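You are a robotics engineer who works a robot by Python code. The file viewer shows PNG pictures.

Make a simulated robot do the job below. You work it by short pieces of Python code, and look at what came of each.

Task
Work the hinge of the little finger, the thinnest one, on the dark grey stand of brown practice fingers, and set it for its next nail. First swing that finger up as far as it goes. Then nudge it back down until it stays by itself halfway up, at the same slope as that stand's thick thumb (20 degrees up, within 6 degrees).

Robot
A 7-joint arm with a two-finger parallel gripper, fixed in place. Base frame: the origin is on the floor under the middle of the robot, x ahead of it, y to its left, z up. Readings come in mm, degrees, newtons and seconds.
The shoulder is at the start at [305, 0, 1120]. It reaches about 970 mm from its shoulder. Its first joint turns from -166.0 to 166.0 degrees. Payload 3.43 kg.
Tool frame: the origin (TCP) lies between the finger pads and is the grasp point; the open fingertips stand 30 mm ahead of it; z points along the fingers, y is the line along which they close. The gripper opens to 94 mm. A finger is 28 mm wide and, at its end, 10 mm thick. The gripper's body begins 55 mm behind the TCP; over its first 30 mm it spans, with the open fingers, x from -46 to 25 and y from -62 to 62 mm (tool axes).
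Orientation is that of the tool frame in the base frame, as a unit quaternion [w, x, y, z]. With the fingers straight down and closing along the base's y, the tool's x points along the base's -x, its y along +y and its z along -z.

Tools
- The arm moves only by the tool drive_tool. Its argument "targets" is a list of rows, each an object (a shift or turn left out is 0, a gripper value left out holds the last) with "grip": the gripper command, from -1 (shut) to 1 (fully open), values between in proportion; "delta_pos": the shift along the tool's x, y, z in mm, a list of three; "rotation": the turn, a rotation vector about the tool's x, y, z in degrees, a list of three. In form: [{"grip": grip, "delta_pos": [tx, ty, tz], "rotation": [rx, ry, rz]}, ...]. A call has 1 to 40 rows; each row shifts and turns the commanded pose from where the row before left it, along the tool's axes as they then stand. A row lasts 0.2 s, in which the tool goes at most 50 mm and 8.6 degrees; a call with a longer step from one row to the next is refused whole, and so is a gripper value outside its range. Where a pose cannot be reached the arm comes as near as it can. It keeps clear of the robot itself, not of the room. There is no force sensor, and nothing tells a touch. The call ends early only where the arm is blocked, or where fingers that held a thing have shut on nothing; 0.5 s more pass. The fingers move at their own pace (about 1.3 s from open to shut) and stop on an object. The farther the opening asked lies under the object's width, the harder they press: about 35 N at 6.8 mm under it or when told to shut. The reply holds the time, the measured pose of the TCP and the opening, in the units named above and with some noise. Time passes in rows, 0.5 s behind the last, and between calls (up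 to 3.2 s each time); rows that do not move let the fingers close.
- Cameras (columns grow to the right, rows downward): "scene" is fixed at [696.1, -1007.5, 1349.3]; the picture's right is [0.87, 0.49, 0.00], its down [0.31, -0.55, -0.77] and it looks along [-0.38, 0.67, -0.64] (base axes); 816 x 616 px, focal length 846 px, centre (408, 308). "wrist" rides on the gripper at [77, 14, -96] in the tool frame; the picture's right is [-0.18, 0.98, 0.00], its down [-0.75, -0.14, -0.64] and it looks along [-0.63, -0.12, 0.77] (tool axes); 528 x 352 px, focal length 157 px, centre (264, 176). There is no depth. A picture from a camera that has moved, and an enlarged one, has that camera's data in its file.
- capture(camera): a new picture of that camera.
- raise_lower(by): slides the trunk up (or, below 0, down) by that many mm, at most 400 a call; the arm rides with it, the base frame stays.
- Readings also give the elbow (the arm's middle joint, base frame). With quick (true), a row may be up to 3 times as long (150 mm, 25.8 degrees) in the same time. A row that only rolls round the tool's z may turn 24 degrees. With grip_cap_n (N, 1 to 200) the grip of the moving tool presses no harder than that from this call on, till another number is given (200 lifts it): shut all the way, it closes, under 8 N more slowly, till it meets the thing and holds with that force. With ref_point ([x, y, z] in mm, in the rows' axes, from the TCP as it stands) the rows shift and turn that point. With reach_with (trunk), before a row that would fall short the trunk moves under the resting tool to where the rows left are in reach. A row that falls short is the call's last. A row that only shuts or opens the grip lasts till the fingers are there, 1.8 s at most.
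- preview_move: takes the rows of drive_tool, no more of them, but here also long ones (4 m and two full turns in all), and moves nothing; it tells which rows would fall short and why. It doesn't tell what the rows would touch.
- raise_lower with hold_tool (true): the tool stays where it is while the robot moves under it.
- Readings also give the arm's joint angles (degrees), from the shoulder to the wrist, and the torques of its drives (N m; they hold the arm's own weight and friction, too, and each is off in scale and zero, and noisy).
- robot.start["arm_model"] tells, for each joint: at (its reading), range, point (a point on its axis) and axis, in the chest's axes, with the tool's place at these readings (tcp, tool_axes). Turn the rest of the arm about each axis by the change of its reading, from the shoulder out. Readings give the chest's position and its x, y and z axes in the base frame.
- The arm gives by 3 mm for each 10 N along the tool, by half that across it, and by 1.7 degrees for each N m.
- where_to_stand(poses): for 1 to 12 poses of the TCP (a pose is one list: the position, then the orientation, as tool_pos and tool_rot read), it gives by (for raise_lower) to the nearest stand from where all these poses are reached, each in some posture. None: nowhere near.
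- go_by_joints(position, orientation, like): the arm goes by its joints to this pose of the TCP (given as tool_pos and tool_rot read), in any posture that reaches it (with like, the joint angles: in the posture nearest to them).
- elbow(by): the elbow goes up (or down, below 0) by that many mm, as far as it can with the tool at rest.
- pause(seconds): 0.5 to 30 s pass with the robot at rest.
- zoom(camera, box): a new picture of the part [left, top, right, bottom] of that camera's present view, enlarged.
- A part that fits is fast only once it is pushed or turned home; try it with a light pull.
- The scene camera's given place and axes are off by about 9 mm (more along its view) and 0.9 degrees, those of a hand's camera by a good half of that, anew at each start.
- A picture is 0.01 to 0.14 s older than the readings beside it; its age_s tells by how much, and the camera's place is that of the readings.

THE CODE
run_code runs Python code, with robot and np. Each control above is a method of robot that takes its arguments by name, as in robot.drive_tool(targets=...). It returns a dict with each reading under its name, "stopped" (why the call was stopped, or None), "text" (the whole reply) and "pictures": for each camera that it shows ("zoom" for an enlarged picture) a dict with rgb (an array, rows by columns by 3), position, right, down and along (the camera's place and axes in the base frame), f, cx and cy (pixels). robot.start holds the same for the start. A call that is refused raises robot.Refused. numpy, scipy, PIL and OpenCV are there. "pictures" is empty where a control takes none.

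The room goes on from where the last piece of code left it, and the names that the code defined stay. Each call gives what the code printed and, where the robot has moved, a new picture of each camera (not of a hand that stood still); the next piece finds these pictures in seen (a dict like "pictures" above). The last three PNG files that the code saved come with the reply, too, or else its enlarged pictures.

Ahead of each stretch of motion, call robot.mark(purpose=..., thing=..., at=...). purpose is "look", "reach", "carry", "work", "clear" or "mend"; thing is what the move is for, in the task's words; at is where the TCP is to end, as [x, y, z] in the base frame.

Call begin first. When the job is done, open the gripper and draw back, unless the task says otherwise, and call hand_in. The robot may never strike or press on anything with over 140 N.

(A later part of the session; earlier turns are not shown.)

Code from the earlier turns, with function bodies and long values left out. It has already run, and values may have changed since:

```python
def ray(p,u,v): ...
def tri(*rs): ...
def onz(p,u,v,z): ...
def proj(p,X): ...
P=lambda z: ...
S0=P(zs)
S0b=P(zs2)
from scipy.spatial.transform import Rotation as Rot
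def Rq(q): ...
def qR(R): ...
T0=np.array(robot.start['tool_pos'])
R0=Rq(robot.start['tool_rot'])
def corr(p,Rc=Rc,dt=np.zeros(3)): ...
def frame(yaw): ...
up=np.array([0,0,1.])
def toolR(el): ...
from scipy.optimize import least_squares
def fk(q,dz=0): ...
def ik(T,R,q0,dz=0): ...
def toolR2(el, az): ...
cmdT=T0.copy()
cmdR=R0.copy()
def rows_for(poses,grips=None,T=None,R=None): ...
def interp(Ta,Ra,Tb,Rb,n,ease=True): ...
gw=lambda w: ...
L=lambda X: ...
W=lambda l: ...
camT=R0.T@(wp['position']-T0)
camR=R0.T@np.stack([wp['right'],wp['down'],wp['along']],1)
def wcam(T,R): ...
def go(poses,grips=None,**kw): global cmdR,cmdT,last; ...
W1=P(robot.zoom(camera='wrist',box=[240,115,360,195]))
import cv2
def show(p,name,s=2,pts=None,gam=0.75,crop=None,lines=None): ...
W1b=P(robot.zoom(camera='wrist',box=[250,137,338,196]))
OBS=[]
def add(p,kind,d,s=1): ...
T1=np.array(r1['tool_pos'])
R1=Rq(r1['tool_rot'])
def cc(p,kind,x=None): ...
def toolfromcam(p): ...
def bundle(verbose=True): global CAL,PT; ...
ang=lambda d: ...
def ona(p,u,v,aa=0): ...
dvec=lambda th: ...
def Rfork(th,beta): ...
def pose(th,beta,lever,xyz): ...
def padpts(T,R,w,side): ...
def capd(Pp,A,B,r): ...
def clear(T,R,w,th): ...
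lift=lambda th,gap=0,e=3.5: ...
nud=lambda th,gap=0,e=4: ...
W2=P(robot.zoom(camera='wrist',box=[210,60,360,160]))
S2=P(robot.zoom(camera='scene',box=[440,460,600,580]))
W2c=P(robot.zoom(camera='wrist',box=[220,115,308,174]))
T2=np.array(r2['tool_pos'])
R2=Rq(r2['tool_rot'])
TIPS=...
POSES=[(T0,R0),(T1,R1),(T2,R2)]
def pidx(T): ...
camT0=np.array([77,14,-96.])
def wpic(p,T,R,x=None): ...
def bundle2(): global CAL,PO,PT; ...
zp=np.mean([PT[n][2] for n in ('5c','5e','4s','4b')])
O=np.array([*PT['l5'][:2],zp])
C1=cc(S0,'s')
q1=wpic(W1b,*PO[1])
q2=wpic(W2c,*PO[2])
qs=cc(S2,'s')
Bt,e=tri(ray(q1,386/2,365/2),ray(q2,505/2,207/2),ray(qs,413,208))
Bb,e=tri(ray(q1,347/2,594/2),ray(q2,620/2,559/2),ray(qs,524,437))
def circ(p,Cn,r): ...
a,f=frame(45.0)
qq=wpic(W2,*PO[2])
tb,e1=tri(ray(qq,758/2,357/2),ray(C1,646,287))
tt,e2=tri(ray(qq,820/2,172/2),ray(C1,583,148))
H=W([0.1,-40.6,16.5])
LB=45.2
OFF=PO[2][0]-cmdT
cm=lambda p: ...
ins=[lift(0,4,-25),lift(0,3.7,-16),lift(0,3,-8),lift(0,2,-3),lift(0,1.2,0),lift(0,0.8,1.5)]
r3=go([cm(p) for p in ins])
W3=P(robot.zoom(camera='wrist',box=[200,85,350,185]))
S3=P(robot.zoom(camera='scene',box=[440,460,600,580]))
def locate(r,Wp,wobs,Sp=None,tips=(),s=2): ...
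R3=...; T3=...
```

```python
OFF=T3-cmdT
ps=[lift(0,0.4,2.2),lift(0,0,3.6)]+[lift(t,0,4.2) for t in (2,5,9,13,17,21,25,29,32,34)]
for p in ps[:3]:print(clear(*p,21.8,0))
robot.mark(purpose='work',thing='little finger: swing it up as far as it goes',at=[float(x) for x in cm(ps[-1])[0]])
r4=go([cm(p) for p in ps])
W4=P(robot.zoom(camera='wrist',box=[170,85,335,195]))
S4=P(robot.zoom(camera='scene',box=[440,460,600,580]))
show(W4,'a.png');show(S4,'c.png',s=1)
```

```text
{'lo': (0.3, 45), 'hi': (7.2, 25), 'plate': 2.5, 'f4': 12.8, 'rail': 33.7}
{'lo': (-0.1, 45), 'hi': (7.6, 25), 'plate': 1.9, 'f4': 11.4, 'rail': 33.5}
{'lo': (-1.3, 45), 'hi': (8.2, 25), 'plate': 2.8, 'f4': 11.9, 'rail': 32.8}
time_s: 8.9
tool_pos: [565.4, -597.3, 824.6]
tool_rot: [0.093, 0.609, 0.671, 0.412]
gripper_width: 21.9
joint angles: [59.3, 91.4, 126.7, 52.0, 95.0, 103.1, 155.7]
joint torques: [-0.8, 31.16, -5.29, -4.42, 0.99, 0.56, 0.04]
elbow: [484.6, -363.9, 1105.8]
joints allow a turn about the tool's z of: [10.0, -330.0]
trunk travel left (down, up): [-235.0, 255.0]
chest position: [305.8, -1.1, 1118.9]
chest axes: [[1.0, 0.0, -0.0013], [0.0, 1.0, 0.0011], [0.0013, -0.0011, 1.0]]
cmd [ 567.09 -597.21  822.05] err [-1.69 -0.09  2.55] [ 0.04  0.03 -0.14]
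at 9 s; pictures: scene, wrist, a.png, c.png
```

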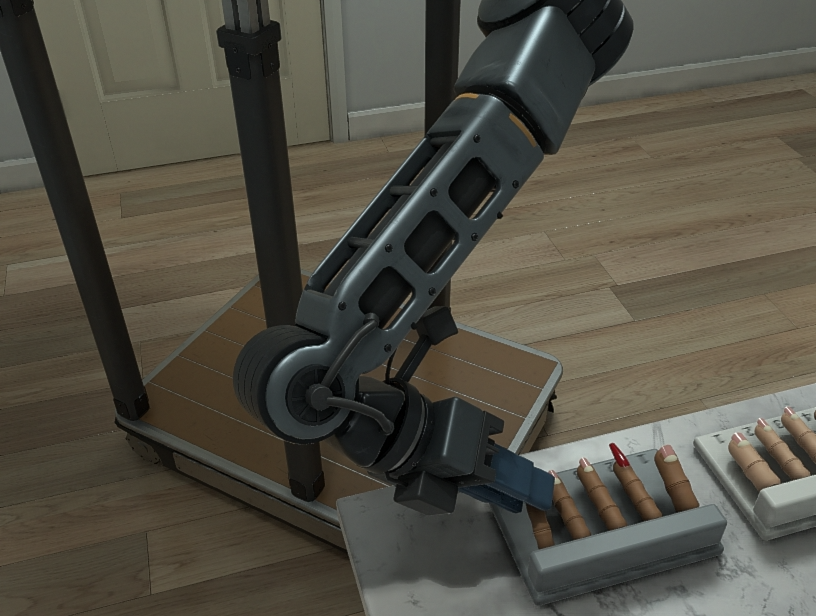

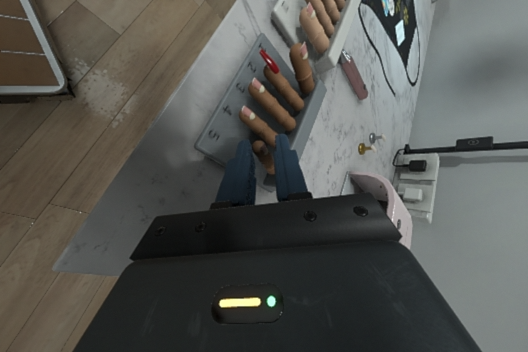

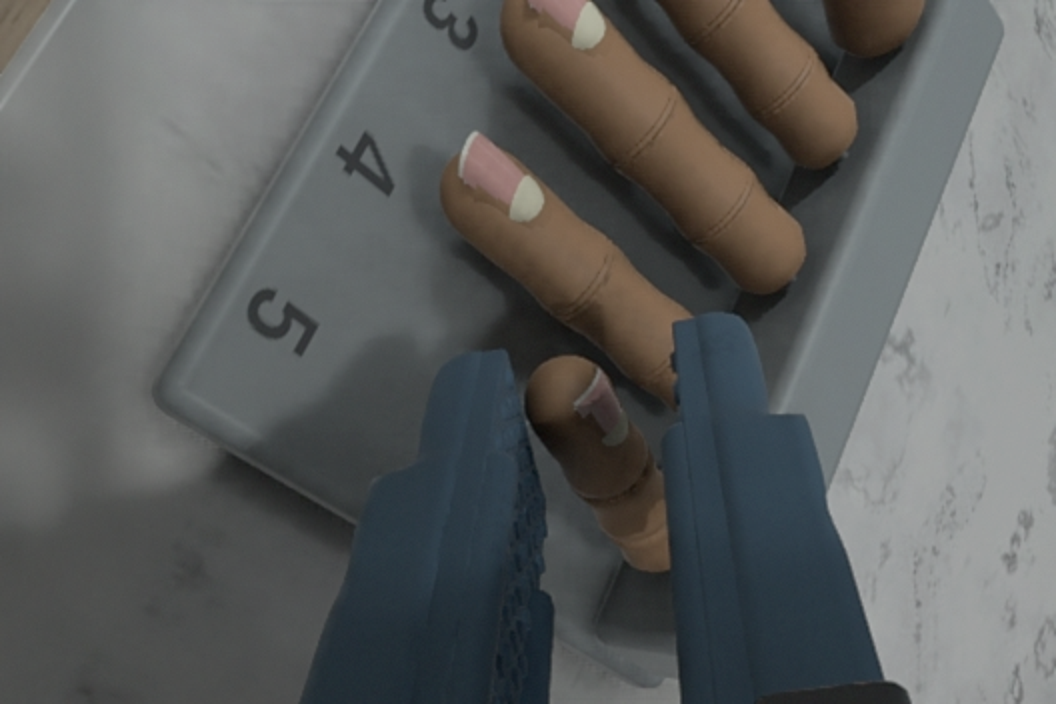

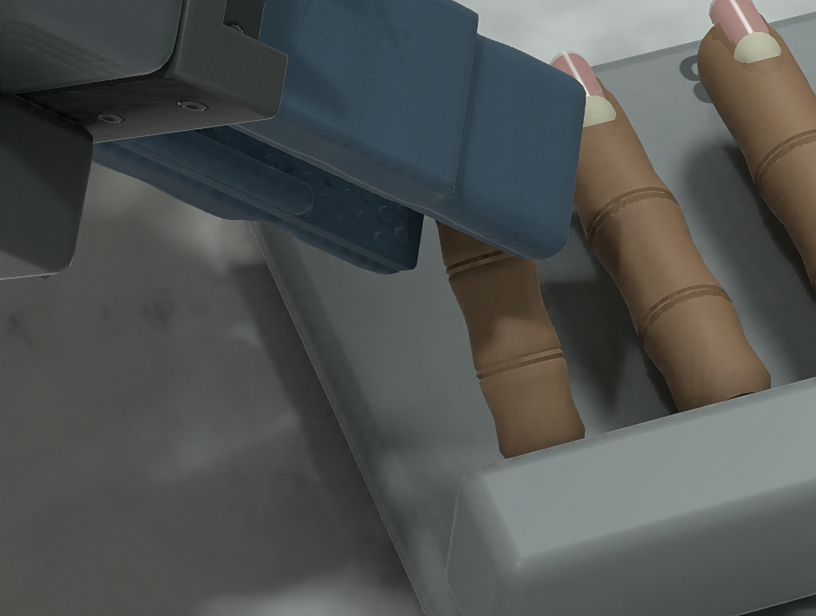

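```python
def track(A,B,pts,hs=22,sr=40):
    g=lambda p:cv2.GaussianBlur(cv2.cvtColor(p['rgb'],cv2.COLOR_RGB2GRAY).astype(np.float32),(0,0),1)
    ga,gb=g(A),g(B);gb=cv2.copyMakeBorder(gb,sr,sr,sr,sr,cv2.BORDER_REPLICATE);out=[]
    for u,v in pts:
        t=ga[v-hs:v+hs,u-hs:u+hs];s=gb[v-hs:v+hs+2*sr,u-hs:u+hs+2*sr]
        m=cv2.matchTemplate(s,t,cv2.TM_CCOEFF_NORMED);j,i=np.unravel_index(m[1:-1,1:-1].argmax(),m[1:-1,1:-1].shape);j+=1;i+=1
        sub=lambda l,c,r:0.5*(l-r)/(l-2*c+r)
        out.append((i-sr+sub(*m[j,i-1:i+2]),j-sr+sub(*m[j-1:j+2,i]),m[j,i]))
    return np.array(out)
SP=[(350,177),(458,160),(596,145),(512,145),(205,535),(745,405),(200,575),(725,290)];SZ=[24,24,40,0,2,0,-3,28]
def standshift():
    Sn=P(robot.zoom(camera='scene',box=[470,410,740,616]));d=track(S0,Sn,SP)
    A=np.array([onz(C1,u,v,zp+z) for (u,v),z in zip(SP,SZ)]);B=np.array([onz(C1,u+x[0],v+x[1],zp+z) for (u,v),z,x in zip(SP,SZ,d)])
    ok=d[:,2]>0.85
    def M(x):return lambda X:Rot.from_rotvec(up*np.radians(x[2])).apply(X-O0)+O0+[x[0],x[1],0]
    s=least_squares(lambda x:(M(x)(A[ok])-B[ok]).ravel(),np.zeros(3))
    print('stand shift',s.x,'resid',np.abs(s.fun).max().round(2),'n',ok.sum());return s.x,M(s.x),Sn,d
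O0=O.copy();PT0={k:v.copy() for k,v in PT.items()};H0=H.copy()
def update():
    global O,PT,H,a,f
    x,M,Sn,d=standshift();O=M(O0);H=M(H0);PT={k:(M(v) if k[0] not in 'mt' else v) for k,v in PT0.items()};a,f=frame(45+x[2]);return Sn,d
Sn4,d=update();print(d)
T4,R4=locate(r4,W4,{'5e':(297,353),'5c':(281,319),'4b':(346,171),'4s':(338,150),'l4':(527,200),'l3':(590,27)},S4,[(-1,(416,270))])
q4=wpic(W4,T4,R4)
def fing(q,tipuv,lunuv):
    B=ona(q,tipuv[0]/2,tipuv[1]/2,0.1);Lu=ona(q,lunuv[0]/2,lunuv[1]/2,0)
    for n,X,X0 in (('ball',B,np.array([0,4.6,16.5])),('lunula',Lu,np.array([0,0,22.75]))):
        l=L(X)
        for hf in (-40.6,-44,-47):
            v=l[1:]-[hf,16.5];v0=X0[1:]-[hf,16.5];print(n,l,hf,'ang %.1f dr %.1f'%(ang(v)-ang(v0),np.linalg.norm(v)-np.linalg.norm(v0)))
    return B
B4=fing(q4,(568,398),(617,432));print('ball in tool',R4.T@(B4-T4))
W4b=P(robot.zoom(camera='wrist',box=[220,125,308,184]));show(W4b,'a.png',gam=0.6)
```

```text
stand shift [ 1.76  1.2  -0.22] resid 0.05 n 8
[[ 8.11 -0.15  0.99]
 [ 7.93  0.31  0.99]
 [ 8.41  0.56  0.99]
 [ 8.19  0.48  0.98]
 [ 7.09 -0.65  0.97]
 [ 7.9   1.11  1.  ]
 [ 6.97 -0.65  0.99]
 [ 7.99  1.    0.97]]
vs reading [-3.19 -1.09  1.24  0.01  0.24 -0.26] rms 0.84 off [-4.88 -1.18  3.79]
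ball [ 0.1  -1.54 42.03] -40.6 ang 33.2 dr 1.5
ball [ 0.1  -1.54 42.03] -44 ang 31.0 dr 0.9
ball [ 0.1  -1.54 42.03] -47 ang 29.3 dr 0.5
lunula [ -0.   -10.4   43.12] -40.6 ang 32.7 dr -0.8
lunula [ -0.   -10.4   43.12] -44 ang 30.3 dr -1.6
lunula [ -0.   -10.4   43.12] -47 ang 28.5 dr -2.2
ball in tool [ 6.33 -4.1  26.75]
at 9 s; pictures: a.png
```

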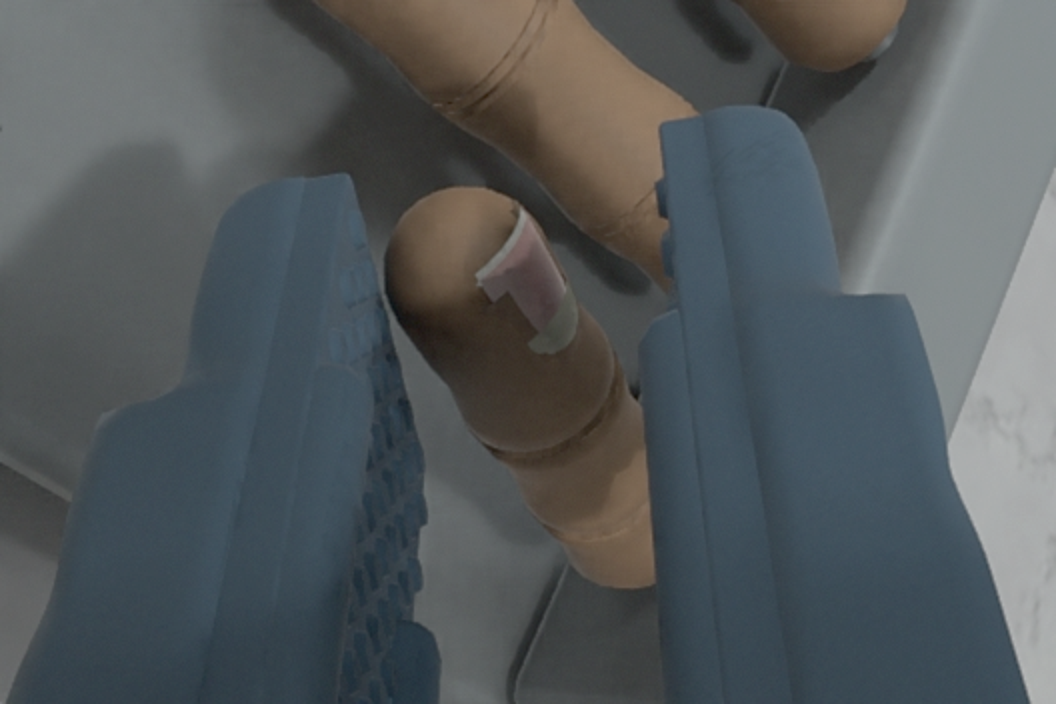

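```python
qb=wpic(W4b,T4,R4);qs4=cc(S4,'s')
L0=lambda X:np.array([(X-O0)@frame(45)[0],(X-O0)@frame(45)[1],X[2]-zp])
r1_0=tri(ray(qs,496,382),ray(q2,597/2,492/2),ray(q1,357/2,545/2));r2_0=tri(ray(qs,456,301),ray(q2,557/2,362/2),ray(q1,370/2,466/2))
print(L0(r1_0[0]),r1_0[1],L0(r2_0[0]),r2_0[1])
print('scene only',L0(onz(qs,496,382,zp+16.5)),L0(onz(qs,456,301,zp+16.5)),L(ona(qs4,520,364.5,L0(onz(qs,496,382,zp+16.5))[0])))
x=tri(ray(qs4,489,260),ray(qb,546/2,393/2));print('ring2',L(x[0]),x[1])
x=tri(ray(qs4,542,430),ray(qb,625/2,525/2));print('base',L(x[0]),x[1])
def ring(Cn,d,r):
    u=a;w_=np.cross(d,u);return [Cn+r*(u*np.cos(t)+w_*np.sin(t)) for t in np.linspace(0,2*np.pi,50)]
def model(q,th,hf):
    Hh=W([0.1,hf,16.5]);d=dvec(th);at=lambda ff:Hh+(ff-hf)*d
    return [circ(q,at(4.7),6.0),circ(q,at(-40.6),6.7),ring(at(L0(r1_0[0])[1]),d,6.9),ring(at(L0(r2_0[0])[1]),d,6.8)]
show(qb,'a.png',gam=.6,lines=model(qb,30,-46));show(qs4,'b.png',s=1,lines=model(qs4,30,-46));show(q2,'c.png',lines=[ring(r1_0[0],f,6.9),ring(r2_0[0],f,6.8)])
```

```text
[ -0.1  -30.08  16.95] [np.float64(0.030527291539221516), np.float64(0.36133602539881976), np.float64(0.33261164151077305)] [  0.2  -13.78  16.56] [np.float64(0.11089269553244875), np.float64(0.3226219380538817), np.float64(0.2567088255285912)]
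scene only [  0.1  -29.78  16.5 ] [  0.11 -13.81  16.5 ] [  0.1  -32.42  24.22]
ring2 [ -0.09 -18.47  32.48] [np.float64(0.1898097636520794), np.float64(0.1898097636521218)]
base [ -0.02 -41.14  18.81] [np.float64(0.5520489559173413), np.float64(0.5520489559170422)]
at 9 s; pictures: a.png, b.png, c.png
```

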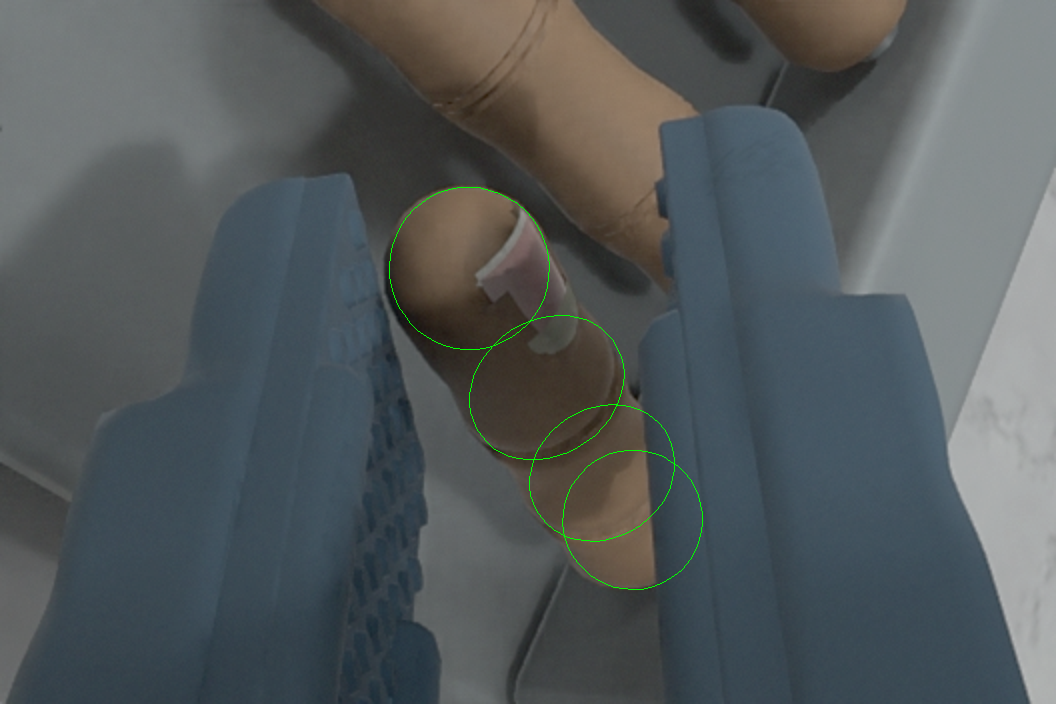

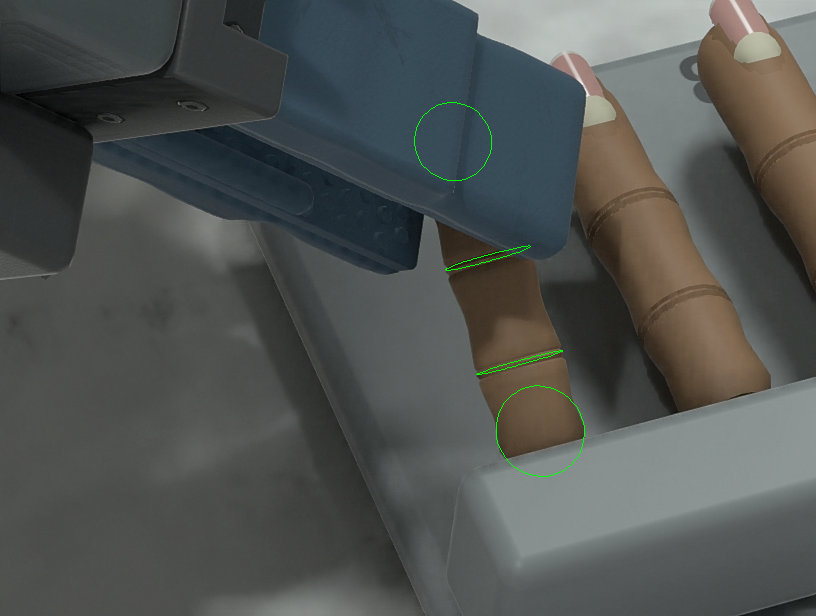

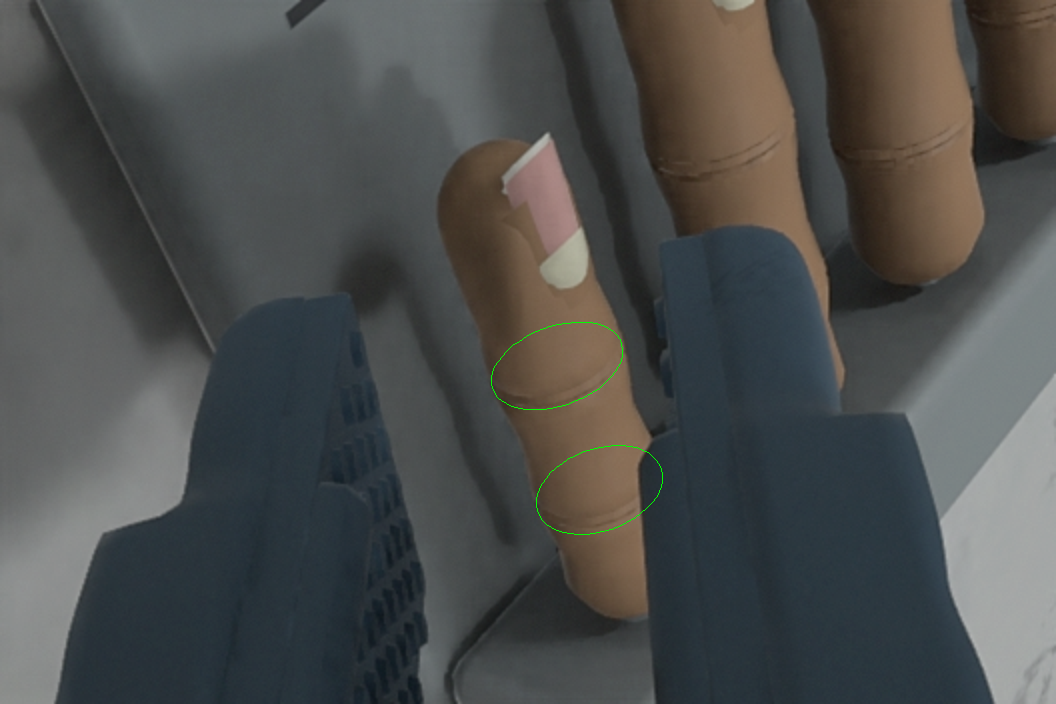

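```python
H0=O0+frame(45)[0]*0.1-frame(45)[1]*46+up*16.5;H=W([0.1,-46,16.5]);LB=50.7
OFF=T4-cmdT
bt=cmdR.T@(H+LB*dvec(29.7)-T4);print(bt)
Rs=cmdR.copy()
def lift2(th):
    R=Rs@Rot.from_rotvec([0,0,np.radians(7*(th-29.7)/13.3)]).as_matrix();return H+LB*dvec(th)-R@bt,R
print(np.degrees(Rot.from_matrix(Rfork(30,6).T@Rfork(40,6)).as_rotvec()))
ps=[lift2(t) for t in (32,35,37.5,39.5,41,42,43)]
print(clear(*ps[-1],21.8,43))
robot.mark(purpose='work',thing='little finger: swing it up as far as it goes',at=[float(x) for x in cm(ps[-1])[0]])
r5=go([cm(p) for p in ps])
W5=P(robot.zoom(camera='wrist',box=[170,85,335,195]))
W5b=P(robot.zoom(camera='wrist',box=[220,125,308,184]))
S5=P(robot.zoom(camera='scene',box=[440,460,600,580]))
Sn5,d=update();print(d)
show(W5,'a.png');show(W5b,'b.png',gam=.6);show(S5,'c.png',s=1)
```

```text
[ 5.93 -4.19 27.04]
[-0.    0.   10.09]
{'lo': (0.6, 51), 'hi': (8.4, 41), 'plate': 29.8, 'f4': 33.2, 'rail': 8.0}
time_s: 10.5
tool_pos: [570.2, -603.5, 831.2]
tool_rot: [0.069, 0.648, 0.634, 0.416]
gripper_width: 22.0
joint angles: [59.7, 91.7, 126.8, 50.3, 94.9, 103.1, 164.1]
joint torques: [0.05, 32.02, -5.62, -4.41, 1.04, 0.96, -0.04]
elbow: [481.1, -363.1, 1107.2]
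joints allow a turn about the tool's z of: [0.0, -340.0]
trunk travel left (down, up): [-235.0, 255.0]
chest position: [305.9, -1.2, 1118.8]
chest axes: [[1.0, 0.0, -0.0013], [0.0, 1.0, 0.0012], [0.0013, -0.0012, 1.0]]
cmd [ 571.55 -602.51  830.83] err [-1.35 -0.99  0.37] [ 0.07 -0.09 -0.38]
stand shift [2.73 0.4  0.24] resid 0.2 n 8
[[ 9.08  1.31  0.99]
 [ 9.25  1.6   0.99]
 [ 9.45  1.08  0.99]
 [ 7.55  1.34  0.98]
 [11.57  2.77  0.93]
 [10.2   1.16  1.  ]
 [12.11  3.76  0.97]
 [10.69  1.09  0.96]]
at 11 s; pictures: scene, wrist, a.png, b.png, c.png
```

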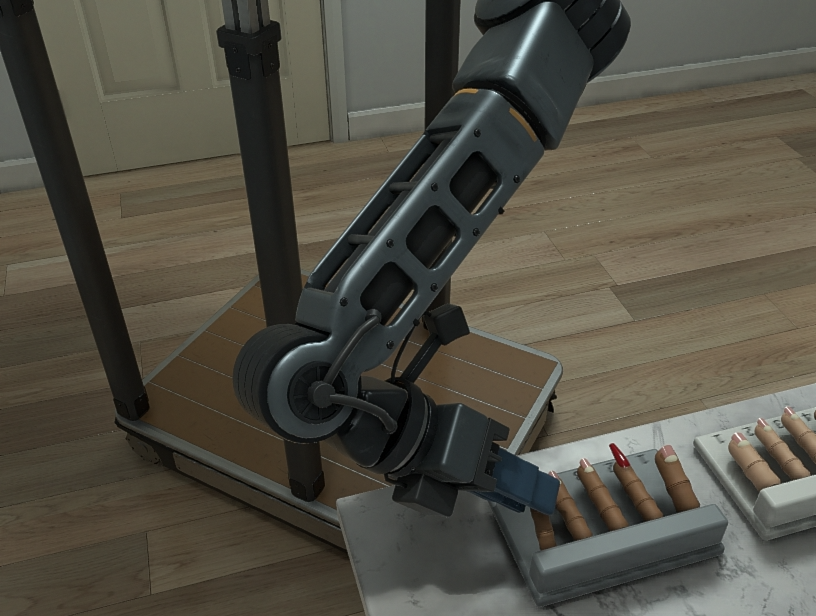

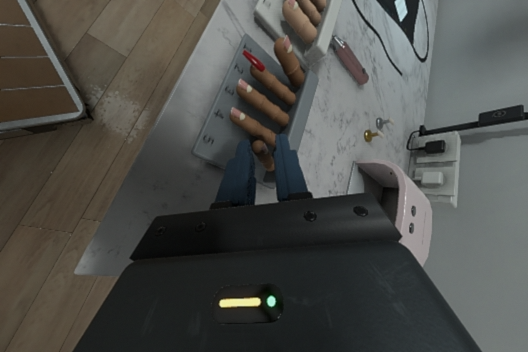

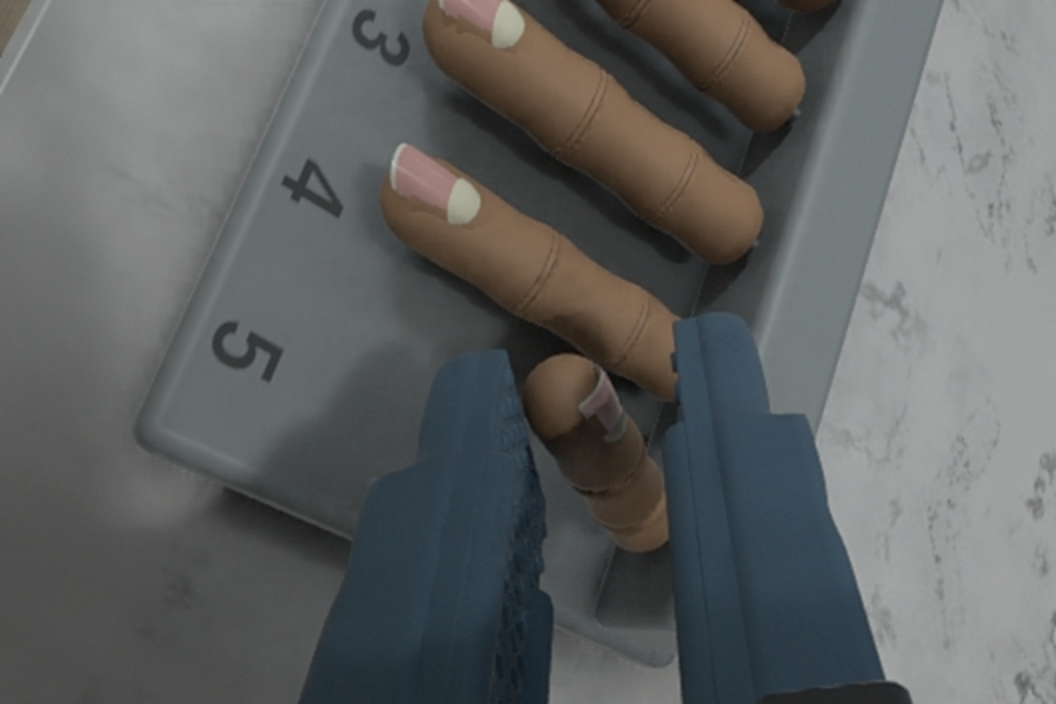

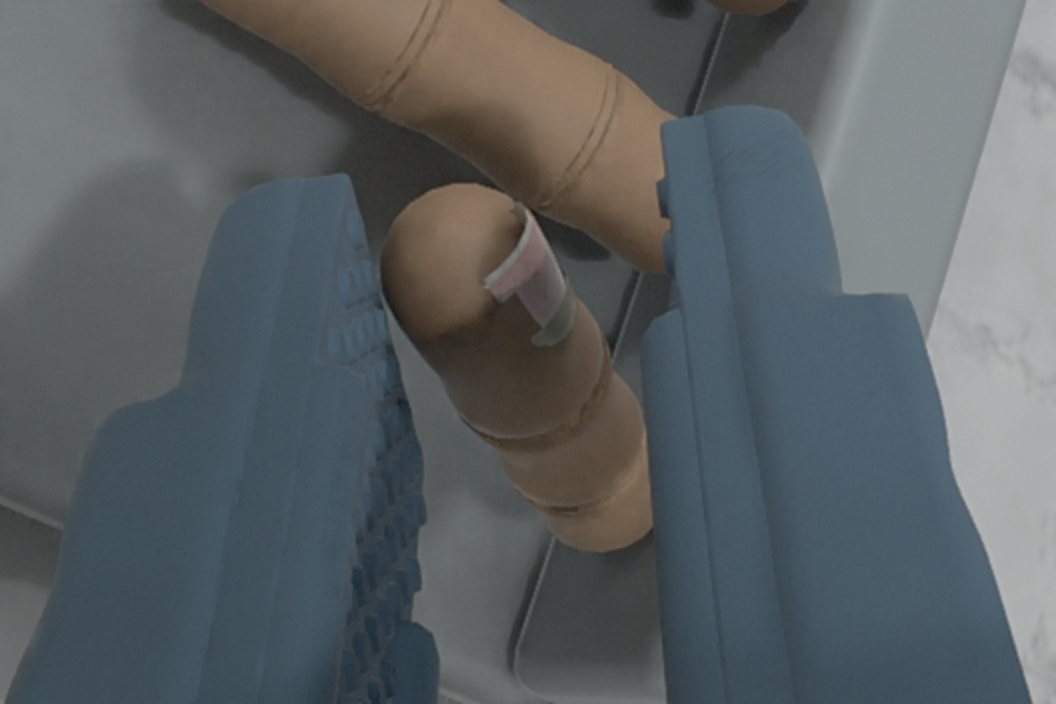

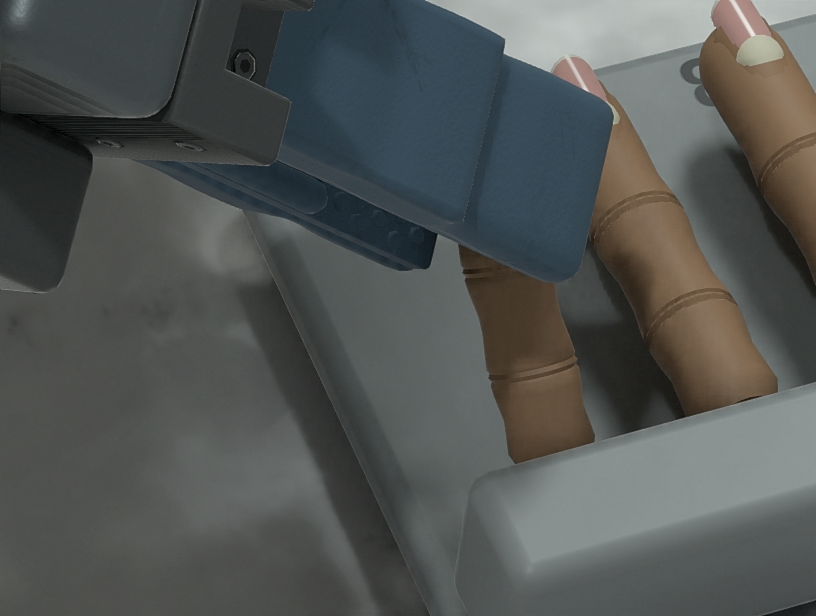

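```python
T5,R5=locate(r5,W5,{'5e':(266,380),'5c':(246,350),'4b':(292,198),'4s':(283,179),'l4':(463,203),'l3':(508,26)},S5,[(-1,(429,268))])
qb5=wpic(W5b,T5,R5);qs5=cc(S5,'s')
def angle(q,uv,lev=50.7):
    o,d=ray(q,*uv);ths=np.arange(-5,60,0.05);D=[np.linalg.norm(np.cross(H+lev*dvec(t)-o,d)) for t in ths];i=int(np.argmin(D));return round(ths[i],1),round(D[i],2)
print('ball',angle(qb5,(465/2,267/2)),'ring2',angle(qb5,(535/2,378/2),32.2),'scene ring1',angle(qs5,(533,369),15.8))
th5=angle(qb5,(465/2,267/2))[0]
print('ball in tool',R5.T@(H+LB*dvec(th5)-T5))
show(qb5,'a.png',gam=.6,lines=model(qb5,th5,-46));show(qs5,'b.png',s=1,lines=model(qs5,th5,-46))
```

```text
vs reading [-3.54  0.56  1.2  -0.2   0.08  0.06] rms 0.64 off [-4.89 -0.43  1.58]
ball (np.float64(39.9), np.float64(0.3)) ring2 (np.float64(40.8), np.float64(0.39)) scene ring1 (np.float64(43.3), np.float64(0.0))
ball in tool [ 5.88 -4.28 26.67]
at 11 s; pictures: a.png, b.png
```

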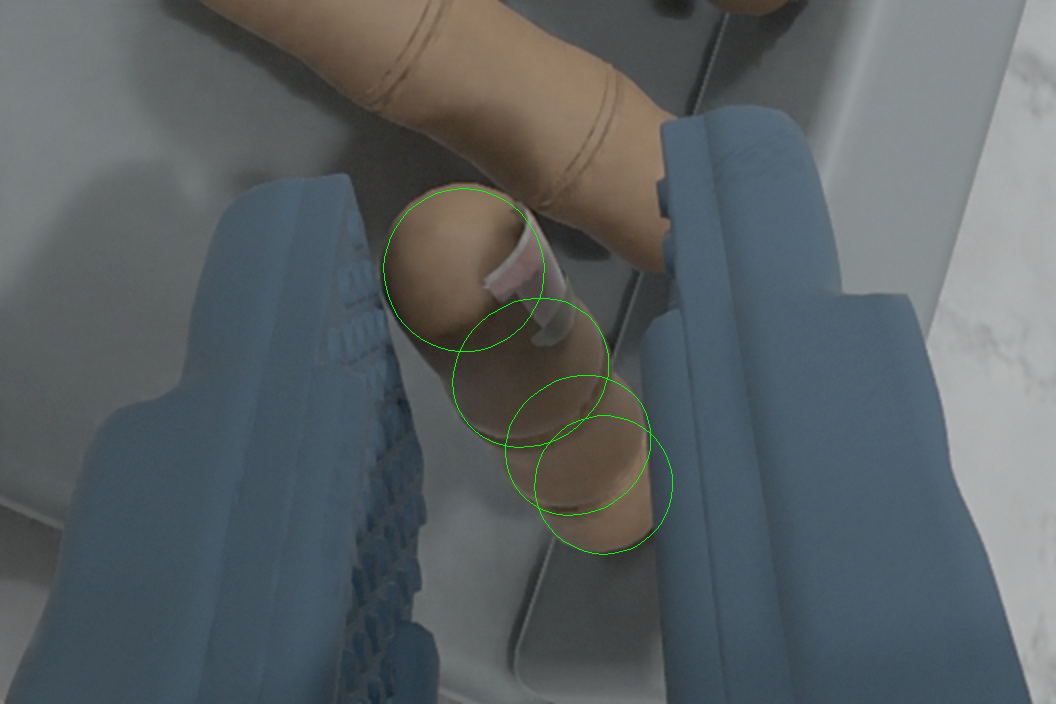

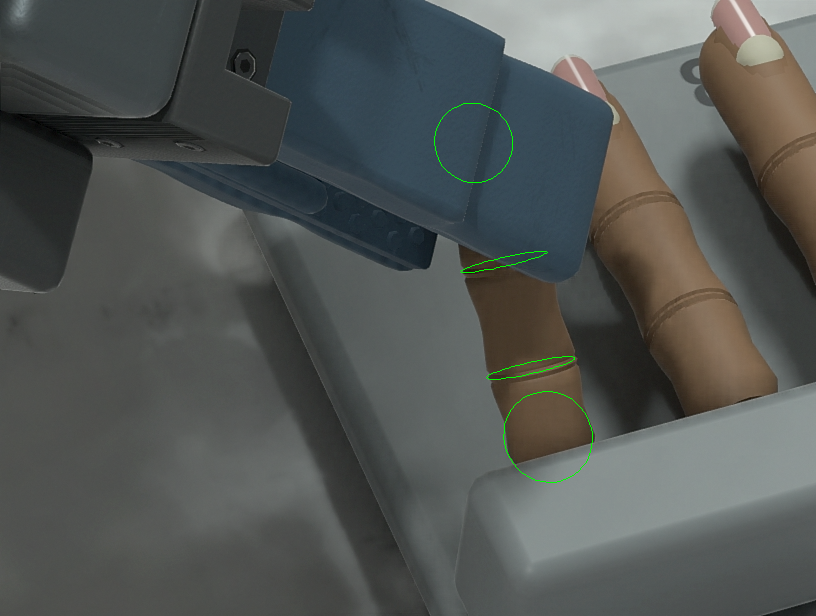

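```python
n40=-f*np.sin(np.radians(38))+up*np.cos(np.radians(38))
ps=[(cmdT+n40*s,cmdR) for s in (1.2,2.3,3.0)]
robot.mark(purpose='work',thing='little finger: swing it up as far as it goes',at=[float(x) for x in ps[-1][0]])
r6=go(ps)
W6=P(robot.zoom(camera='wrist',box=[170,85,335,195]))
W6b=P(robot.zoom(camera='wrist',box=[220,125,308,184]))
S6=P(robot.zoom(camera='scene',box=[440,460,600,580]))
Sn6,d=update();print(d)
print(track(W5,W6,[(123,175),(156,95),(231,101),(360,110),(283,198),(318,262),(442,148),(88,290)],hs=14,sr=20))
show(W6,'a.png');show(W6b,'b.png',gam=.6);show(S6,'c.png',s=1)
```

```text
time_s: 11.3
tool_pos: [572.1, -605.3, 833.1]
tool_rot: [0.07, 0.648, 0.634, 0.417]
gripper_width: 22.0
joint angles: [59.9, 91.7, 126.8, 49.6, 95.0, 103.1, 164.7]
joint torques: [0.31, 31.56, -5.3, -4.78, 1.02, 1.0, 0.14]
elbow: [481.5, -365.8, 1106.4]
joints allow a turn about the tool's z of: [0.0, -340.0]
trunk travel left (down, up): [-235.0, 255.0]
chest position: [305.9, -1.2, 1118.8]
chest axes: [[1.0, 0.0, -0.0013], [0.0, 1.0, 0.0012], [0.0013, -0.0012, 1.0]]
cmd [ 572.86 -603.81  833.19] err [-0.76 -1.49 -0.09] [-0.08 -0.09 -0.42]
stand shift [ 3.67 -0.63  0.85] resid 0.81 n 8
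[[ 9.7   2.41  0.98]
 [ 8.93  2.27  0.99]
 [ 9.86  1.46  0.99]
 [ 5.14  2.28  0.99]
 [17.54  5.16  0.92]
 [11.21  1.05  1.  ]
 [18.25 10.02  0.9 ]
 [12.52  0.93  0.95]]
[[-0.97  2.94  1.  ]
 [-2.2   2.73  0.99]
 [-2.18  1.31  1.  ]
 [-2.95 -0.28  1.  ]
 [-0.15 -0.24  1.  ]
 [-0.11 -0.15  0.99]
 [-3.81 -0.29  0.95]
 [-5.64 -1.78  0.96]]
at 11 s; pictures: scene, wrist, a.png, b.png, c.png
```

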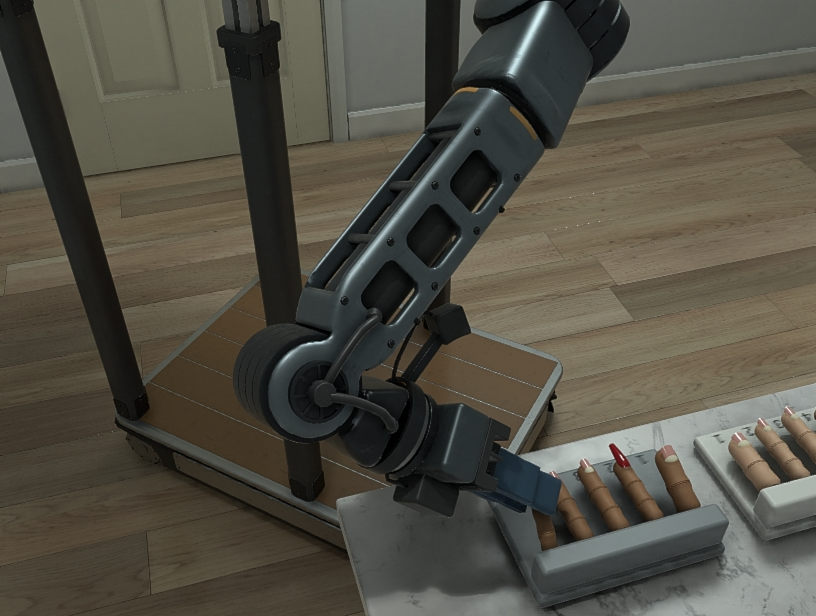

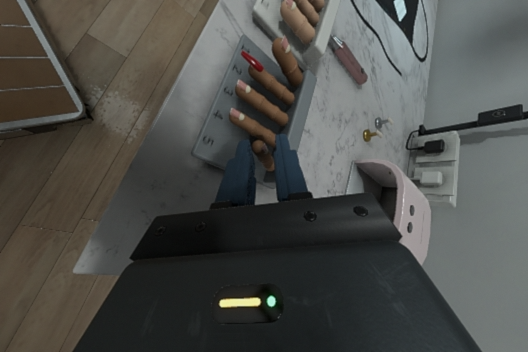

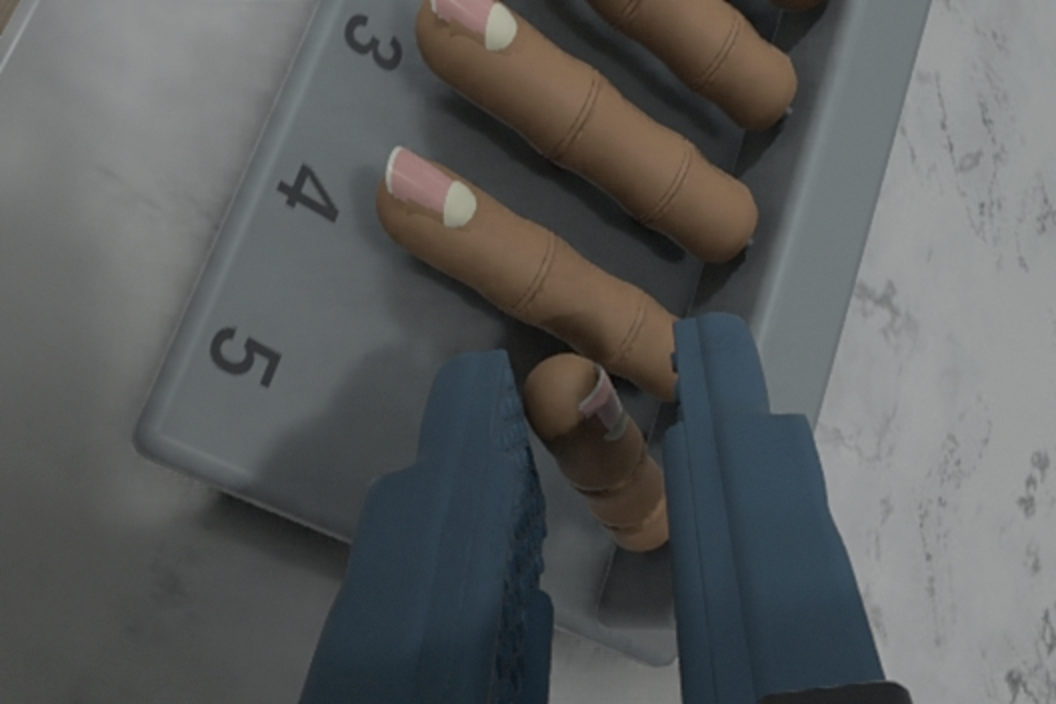

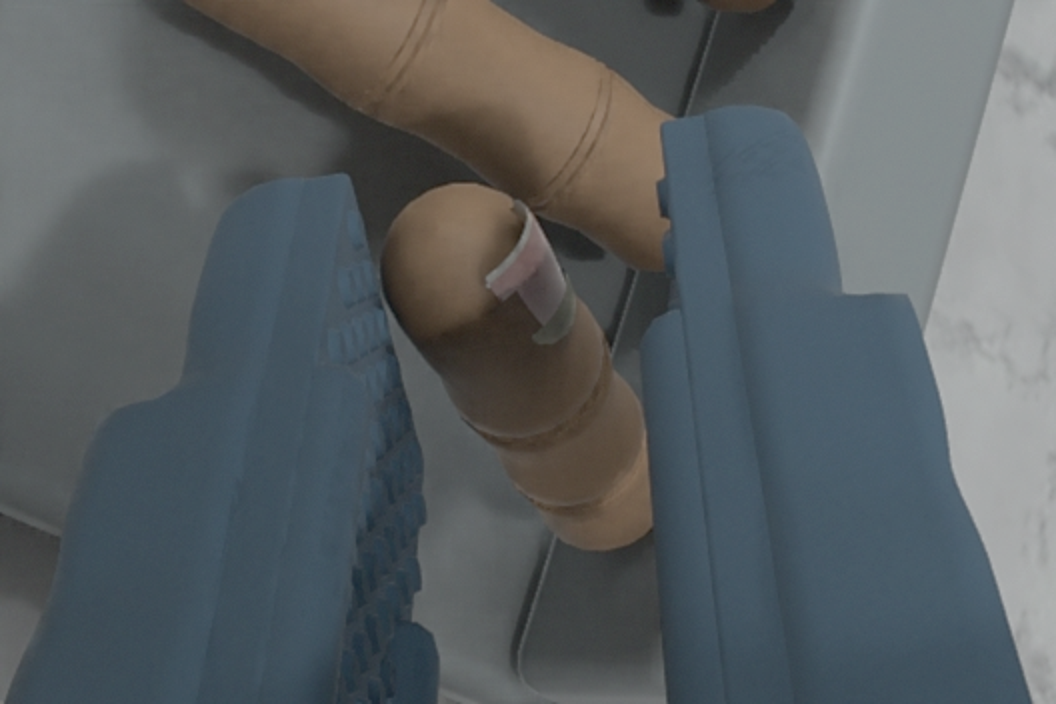

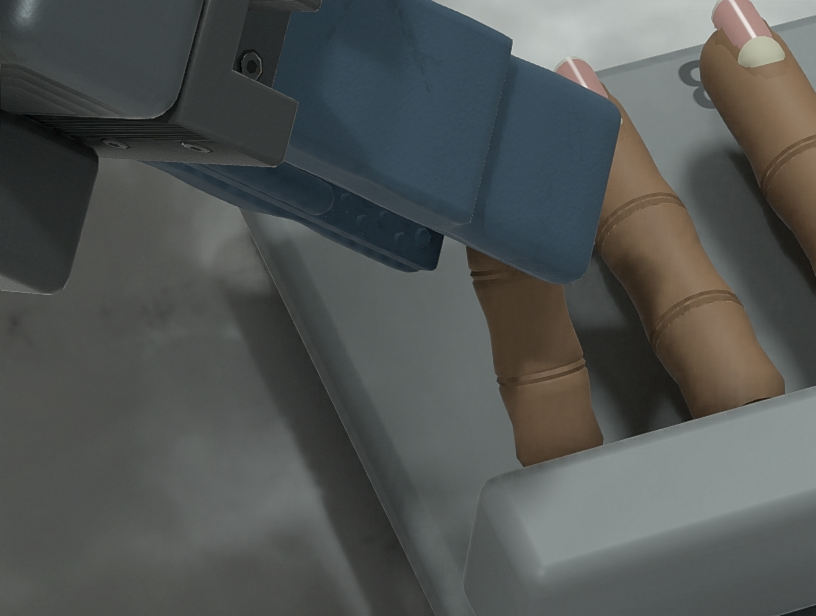

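```python
w=22;RB=6.3
OFF=np.array([-4.7,-0.8,1.3]);T6=cmdT+OFF;R6=cmdR
print('ball in tool now',R6.T@(H+LB*dvec(40)-T6))
def raild(T,R):
    al=np.r_[padpts(T,R,w,-1),padpts(T,R,w,1)]-O;l=np.stack([al@a,al@f,al[:,2]],1)
    lo=np.array([-19,-70,0]);hi=np.array([146,-50,28.5]);return round(float(np.linalg.norm(l-np.clip(l,lo,hi),axis=1).min()),1)
nud=lambda th,gap=0,e=4.5:pose(th,-3,41.5,[14,w/2-RB-gap,30-e])
Ta,Ra=T6-n40*5.5,R6
Tb,Rb=nud(40,3.5)
trans=[(T6-n40*1.5,R6),(T6-n40*3.5,R6),(Ta,Ra)]+interp(Ta,Ra,Tb,Rb,3,ease=False)
arc=[nud(40,1)]+[nud(t) for t in (38,35,32,29,26,24,22.5)]
for p,t in zip(trans+arc,[40]*7+[38,35,32,29,26,24,22.5]):print(t,clear(*p,w,t),raild(*p),p[1].T@(H+LB*dvec(t)-p[0]))
offs=[OFF+[0,0,1.5*min(1,max(0,(i-1)/4))] for i in range(len(trans+arc))]
ps=[(p[0]-o,p[1]) for p,o in zip(trans+arc,offs)]
print(robot.preview_move(targets=rows_for(ps))['text'])
```

```text
ball in tool now [ 5.56 -5.97 27.96]
40 {'lo': (0.1, 51), 'hi': (8.2, 39), 'plate': 28.4, 'f4': 32.0, 'rail': 10.1} 26.5 [ 5.43 -4.62 27.33]
40 {'lo': (1.9, 51), 'hi': (6.3, 38), 'plate': 26.8, 'f4': 31.0, 'rail': 11.3} 26.3 [ 5.27 -2.81 26.48]
40 {'lo': (3.7, 51), 'hi': (4.3, 38), 'plate': 25.3, 'f4': 30.2, 'rail': 12.5} 25.8 [ 5.1  -1.01 25.64]
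40 {'lo': (3.8, 51), 'hi': (4.7, 37), 'plate': 22.1, 'f4': 29.8, 'rail': 8.6} 21.1 [10.72 -0.9  23.99]
40 {'lo': (4.7, 48), 'hi': (4.6, 36), 'plate': 18.9, 'f4': 29.4, 'rail': 4.7} 16.3 [16.32 -0.   22.33]
40 {'lo': (5.4, 31), 'hi': (3.5, 42), 'plate': 15.9, 'f4': 29.4, 'rail': 1.0} 11.7 [21.82  1.68 20.68]
40 {'lo': (7.9, 30), 'hi': (1.0, 42), 'plate': 14.2, 'f4': 29.9, 'rail': 2.3} 11.1 [21.82  4.18 20.68]
38 {'lo': (8.9, 30), 'hi': (-0.0, 42), 'plate': 12.8, 'f4': 28.8, 'rail': 3.9} 11.3 [21.9   5.18 20.81]
35 {'lo': (8.8, 29), 'hi': (-0.0, 42), 'plate': 11.7, 'f4': 27.5, 'rail': 5.4} 11.6 [22.02  5.18 21.02]
32 {'lo': (8.8, 28), 'hi': (-0.0, 42), 'plate': 10.6, 'f4': 26.2, 'rail': 6.7} 12.0 [22.14  5.18 21.24]
29 {'lo': (8.8, 27), 'hi': (-0.0, 42), 'plate': 9.5, 'f4': 24.9, 'rail': 8.0} 12.5 [22.26  5.18 21.47]
26 {'lo': (8.7, 26), 'hi': (-0.0, 42), 'plate': 8.3, 'f4': 23.6, 'rail': 9.3} 13.0 [22.37  5.18 21.72]
24 {'lo': (8.7, 25), 'hi': (-0.0, 42), 'plate': 7.6, 'f4': 22.8, 'rail': 10.1} 13.3 [22.45  5.18 21.88]
22.5 {'lo': (8.6, 24), 'hi': (-0.0, 42), 'plate': 7.0, 'f4': 22.1, 'rail': 10.7} 13.6 [22.5   5.18 22.01]
every row is in reach
at 11 s; pictures: scene, wrist
```

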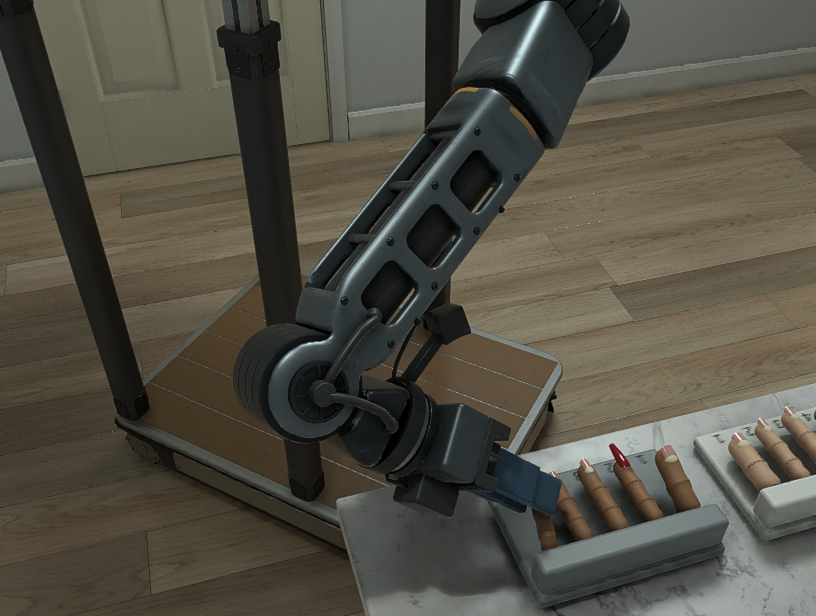

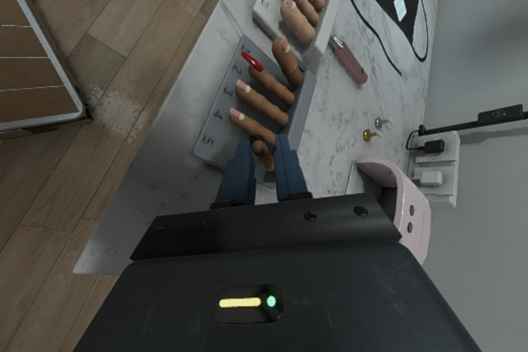

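```python
robot.mark(purpose='work',thing='little finger: nudge it back down to halfway',at=[float(x) for x in ps[-1][0]])
r7=go(ps)
W7=P(robot.zoom(camera='wrist',box=[170,60,350,180]))
W7b=P(robot.zoom(camera='wrist',box=[220,110,308,169]))
S7=P(robot.zoom(camera='scene',box=[440,460,600,580]))
Sn7,d=update();print(d)
show(W7,'a.png');show(W7b,'b.png',gam=.6);show(S7,'c.png',s=1)
```

```text
time_s: 14.4
tool_pos: [572.8, -611.1, 809.3]
tool_rot: [0.17, 0.474, 0.773, 0.387]
gripper_width: 22.1
joint angles: [62.1, 88.3, 126.9, 43.9, 96.4, 101.8, 138.4]
joint torques: [0.64, 29.96, -4.63, -4.25, 0.55, 0.7, 0.07]
elbow: [467.5, -370.7, 1082.0]
joints allow a turn about the tool's z of: [30.0, -310.0]
trunk travel left (down, up): [-235.0, 255.0]
chest position: [305.9, -1.1, 1118.8]
chest axes: [[1.0, 0.0, -0.0013], [0.0, 1.0, 0.0011], [0.0013, -0.0011, 1.0]]
cmd [ 573.47 -610.3   807.2 ] err [-0.67 -0.8   2.1 ] [-0.01 -0.18 -0.11]
stand shift [ 3.63 -2.08  1.19] resid 0.12 n 8
[[ 6.52  6.34  0.97]
 [ 6.23  4.81  0.99]
 [ 6.61  2.97  0.99]
 [ 3.95  3.09  0.99]
 [15.68 12.06  0.95]
 [10.69  1.01  1.  ]
 [16.22 12.38  0.98]
 [ 9.75  1.31  0.96]]
at 14 s; pictures: scene, wrist, a.png, b.png, c.png
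```

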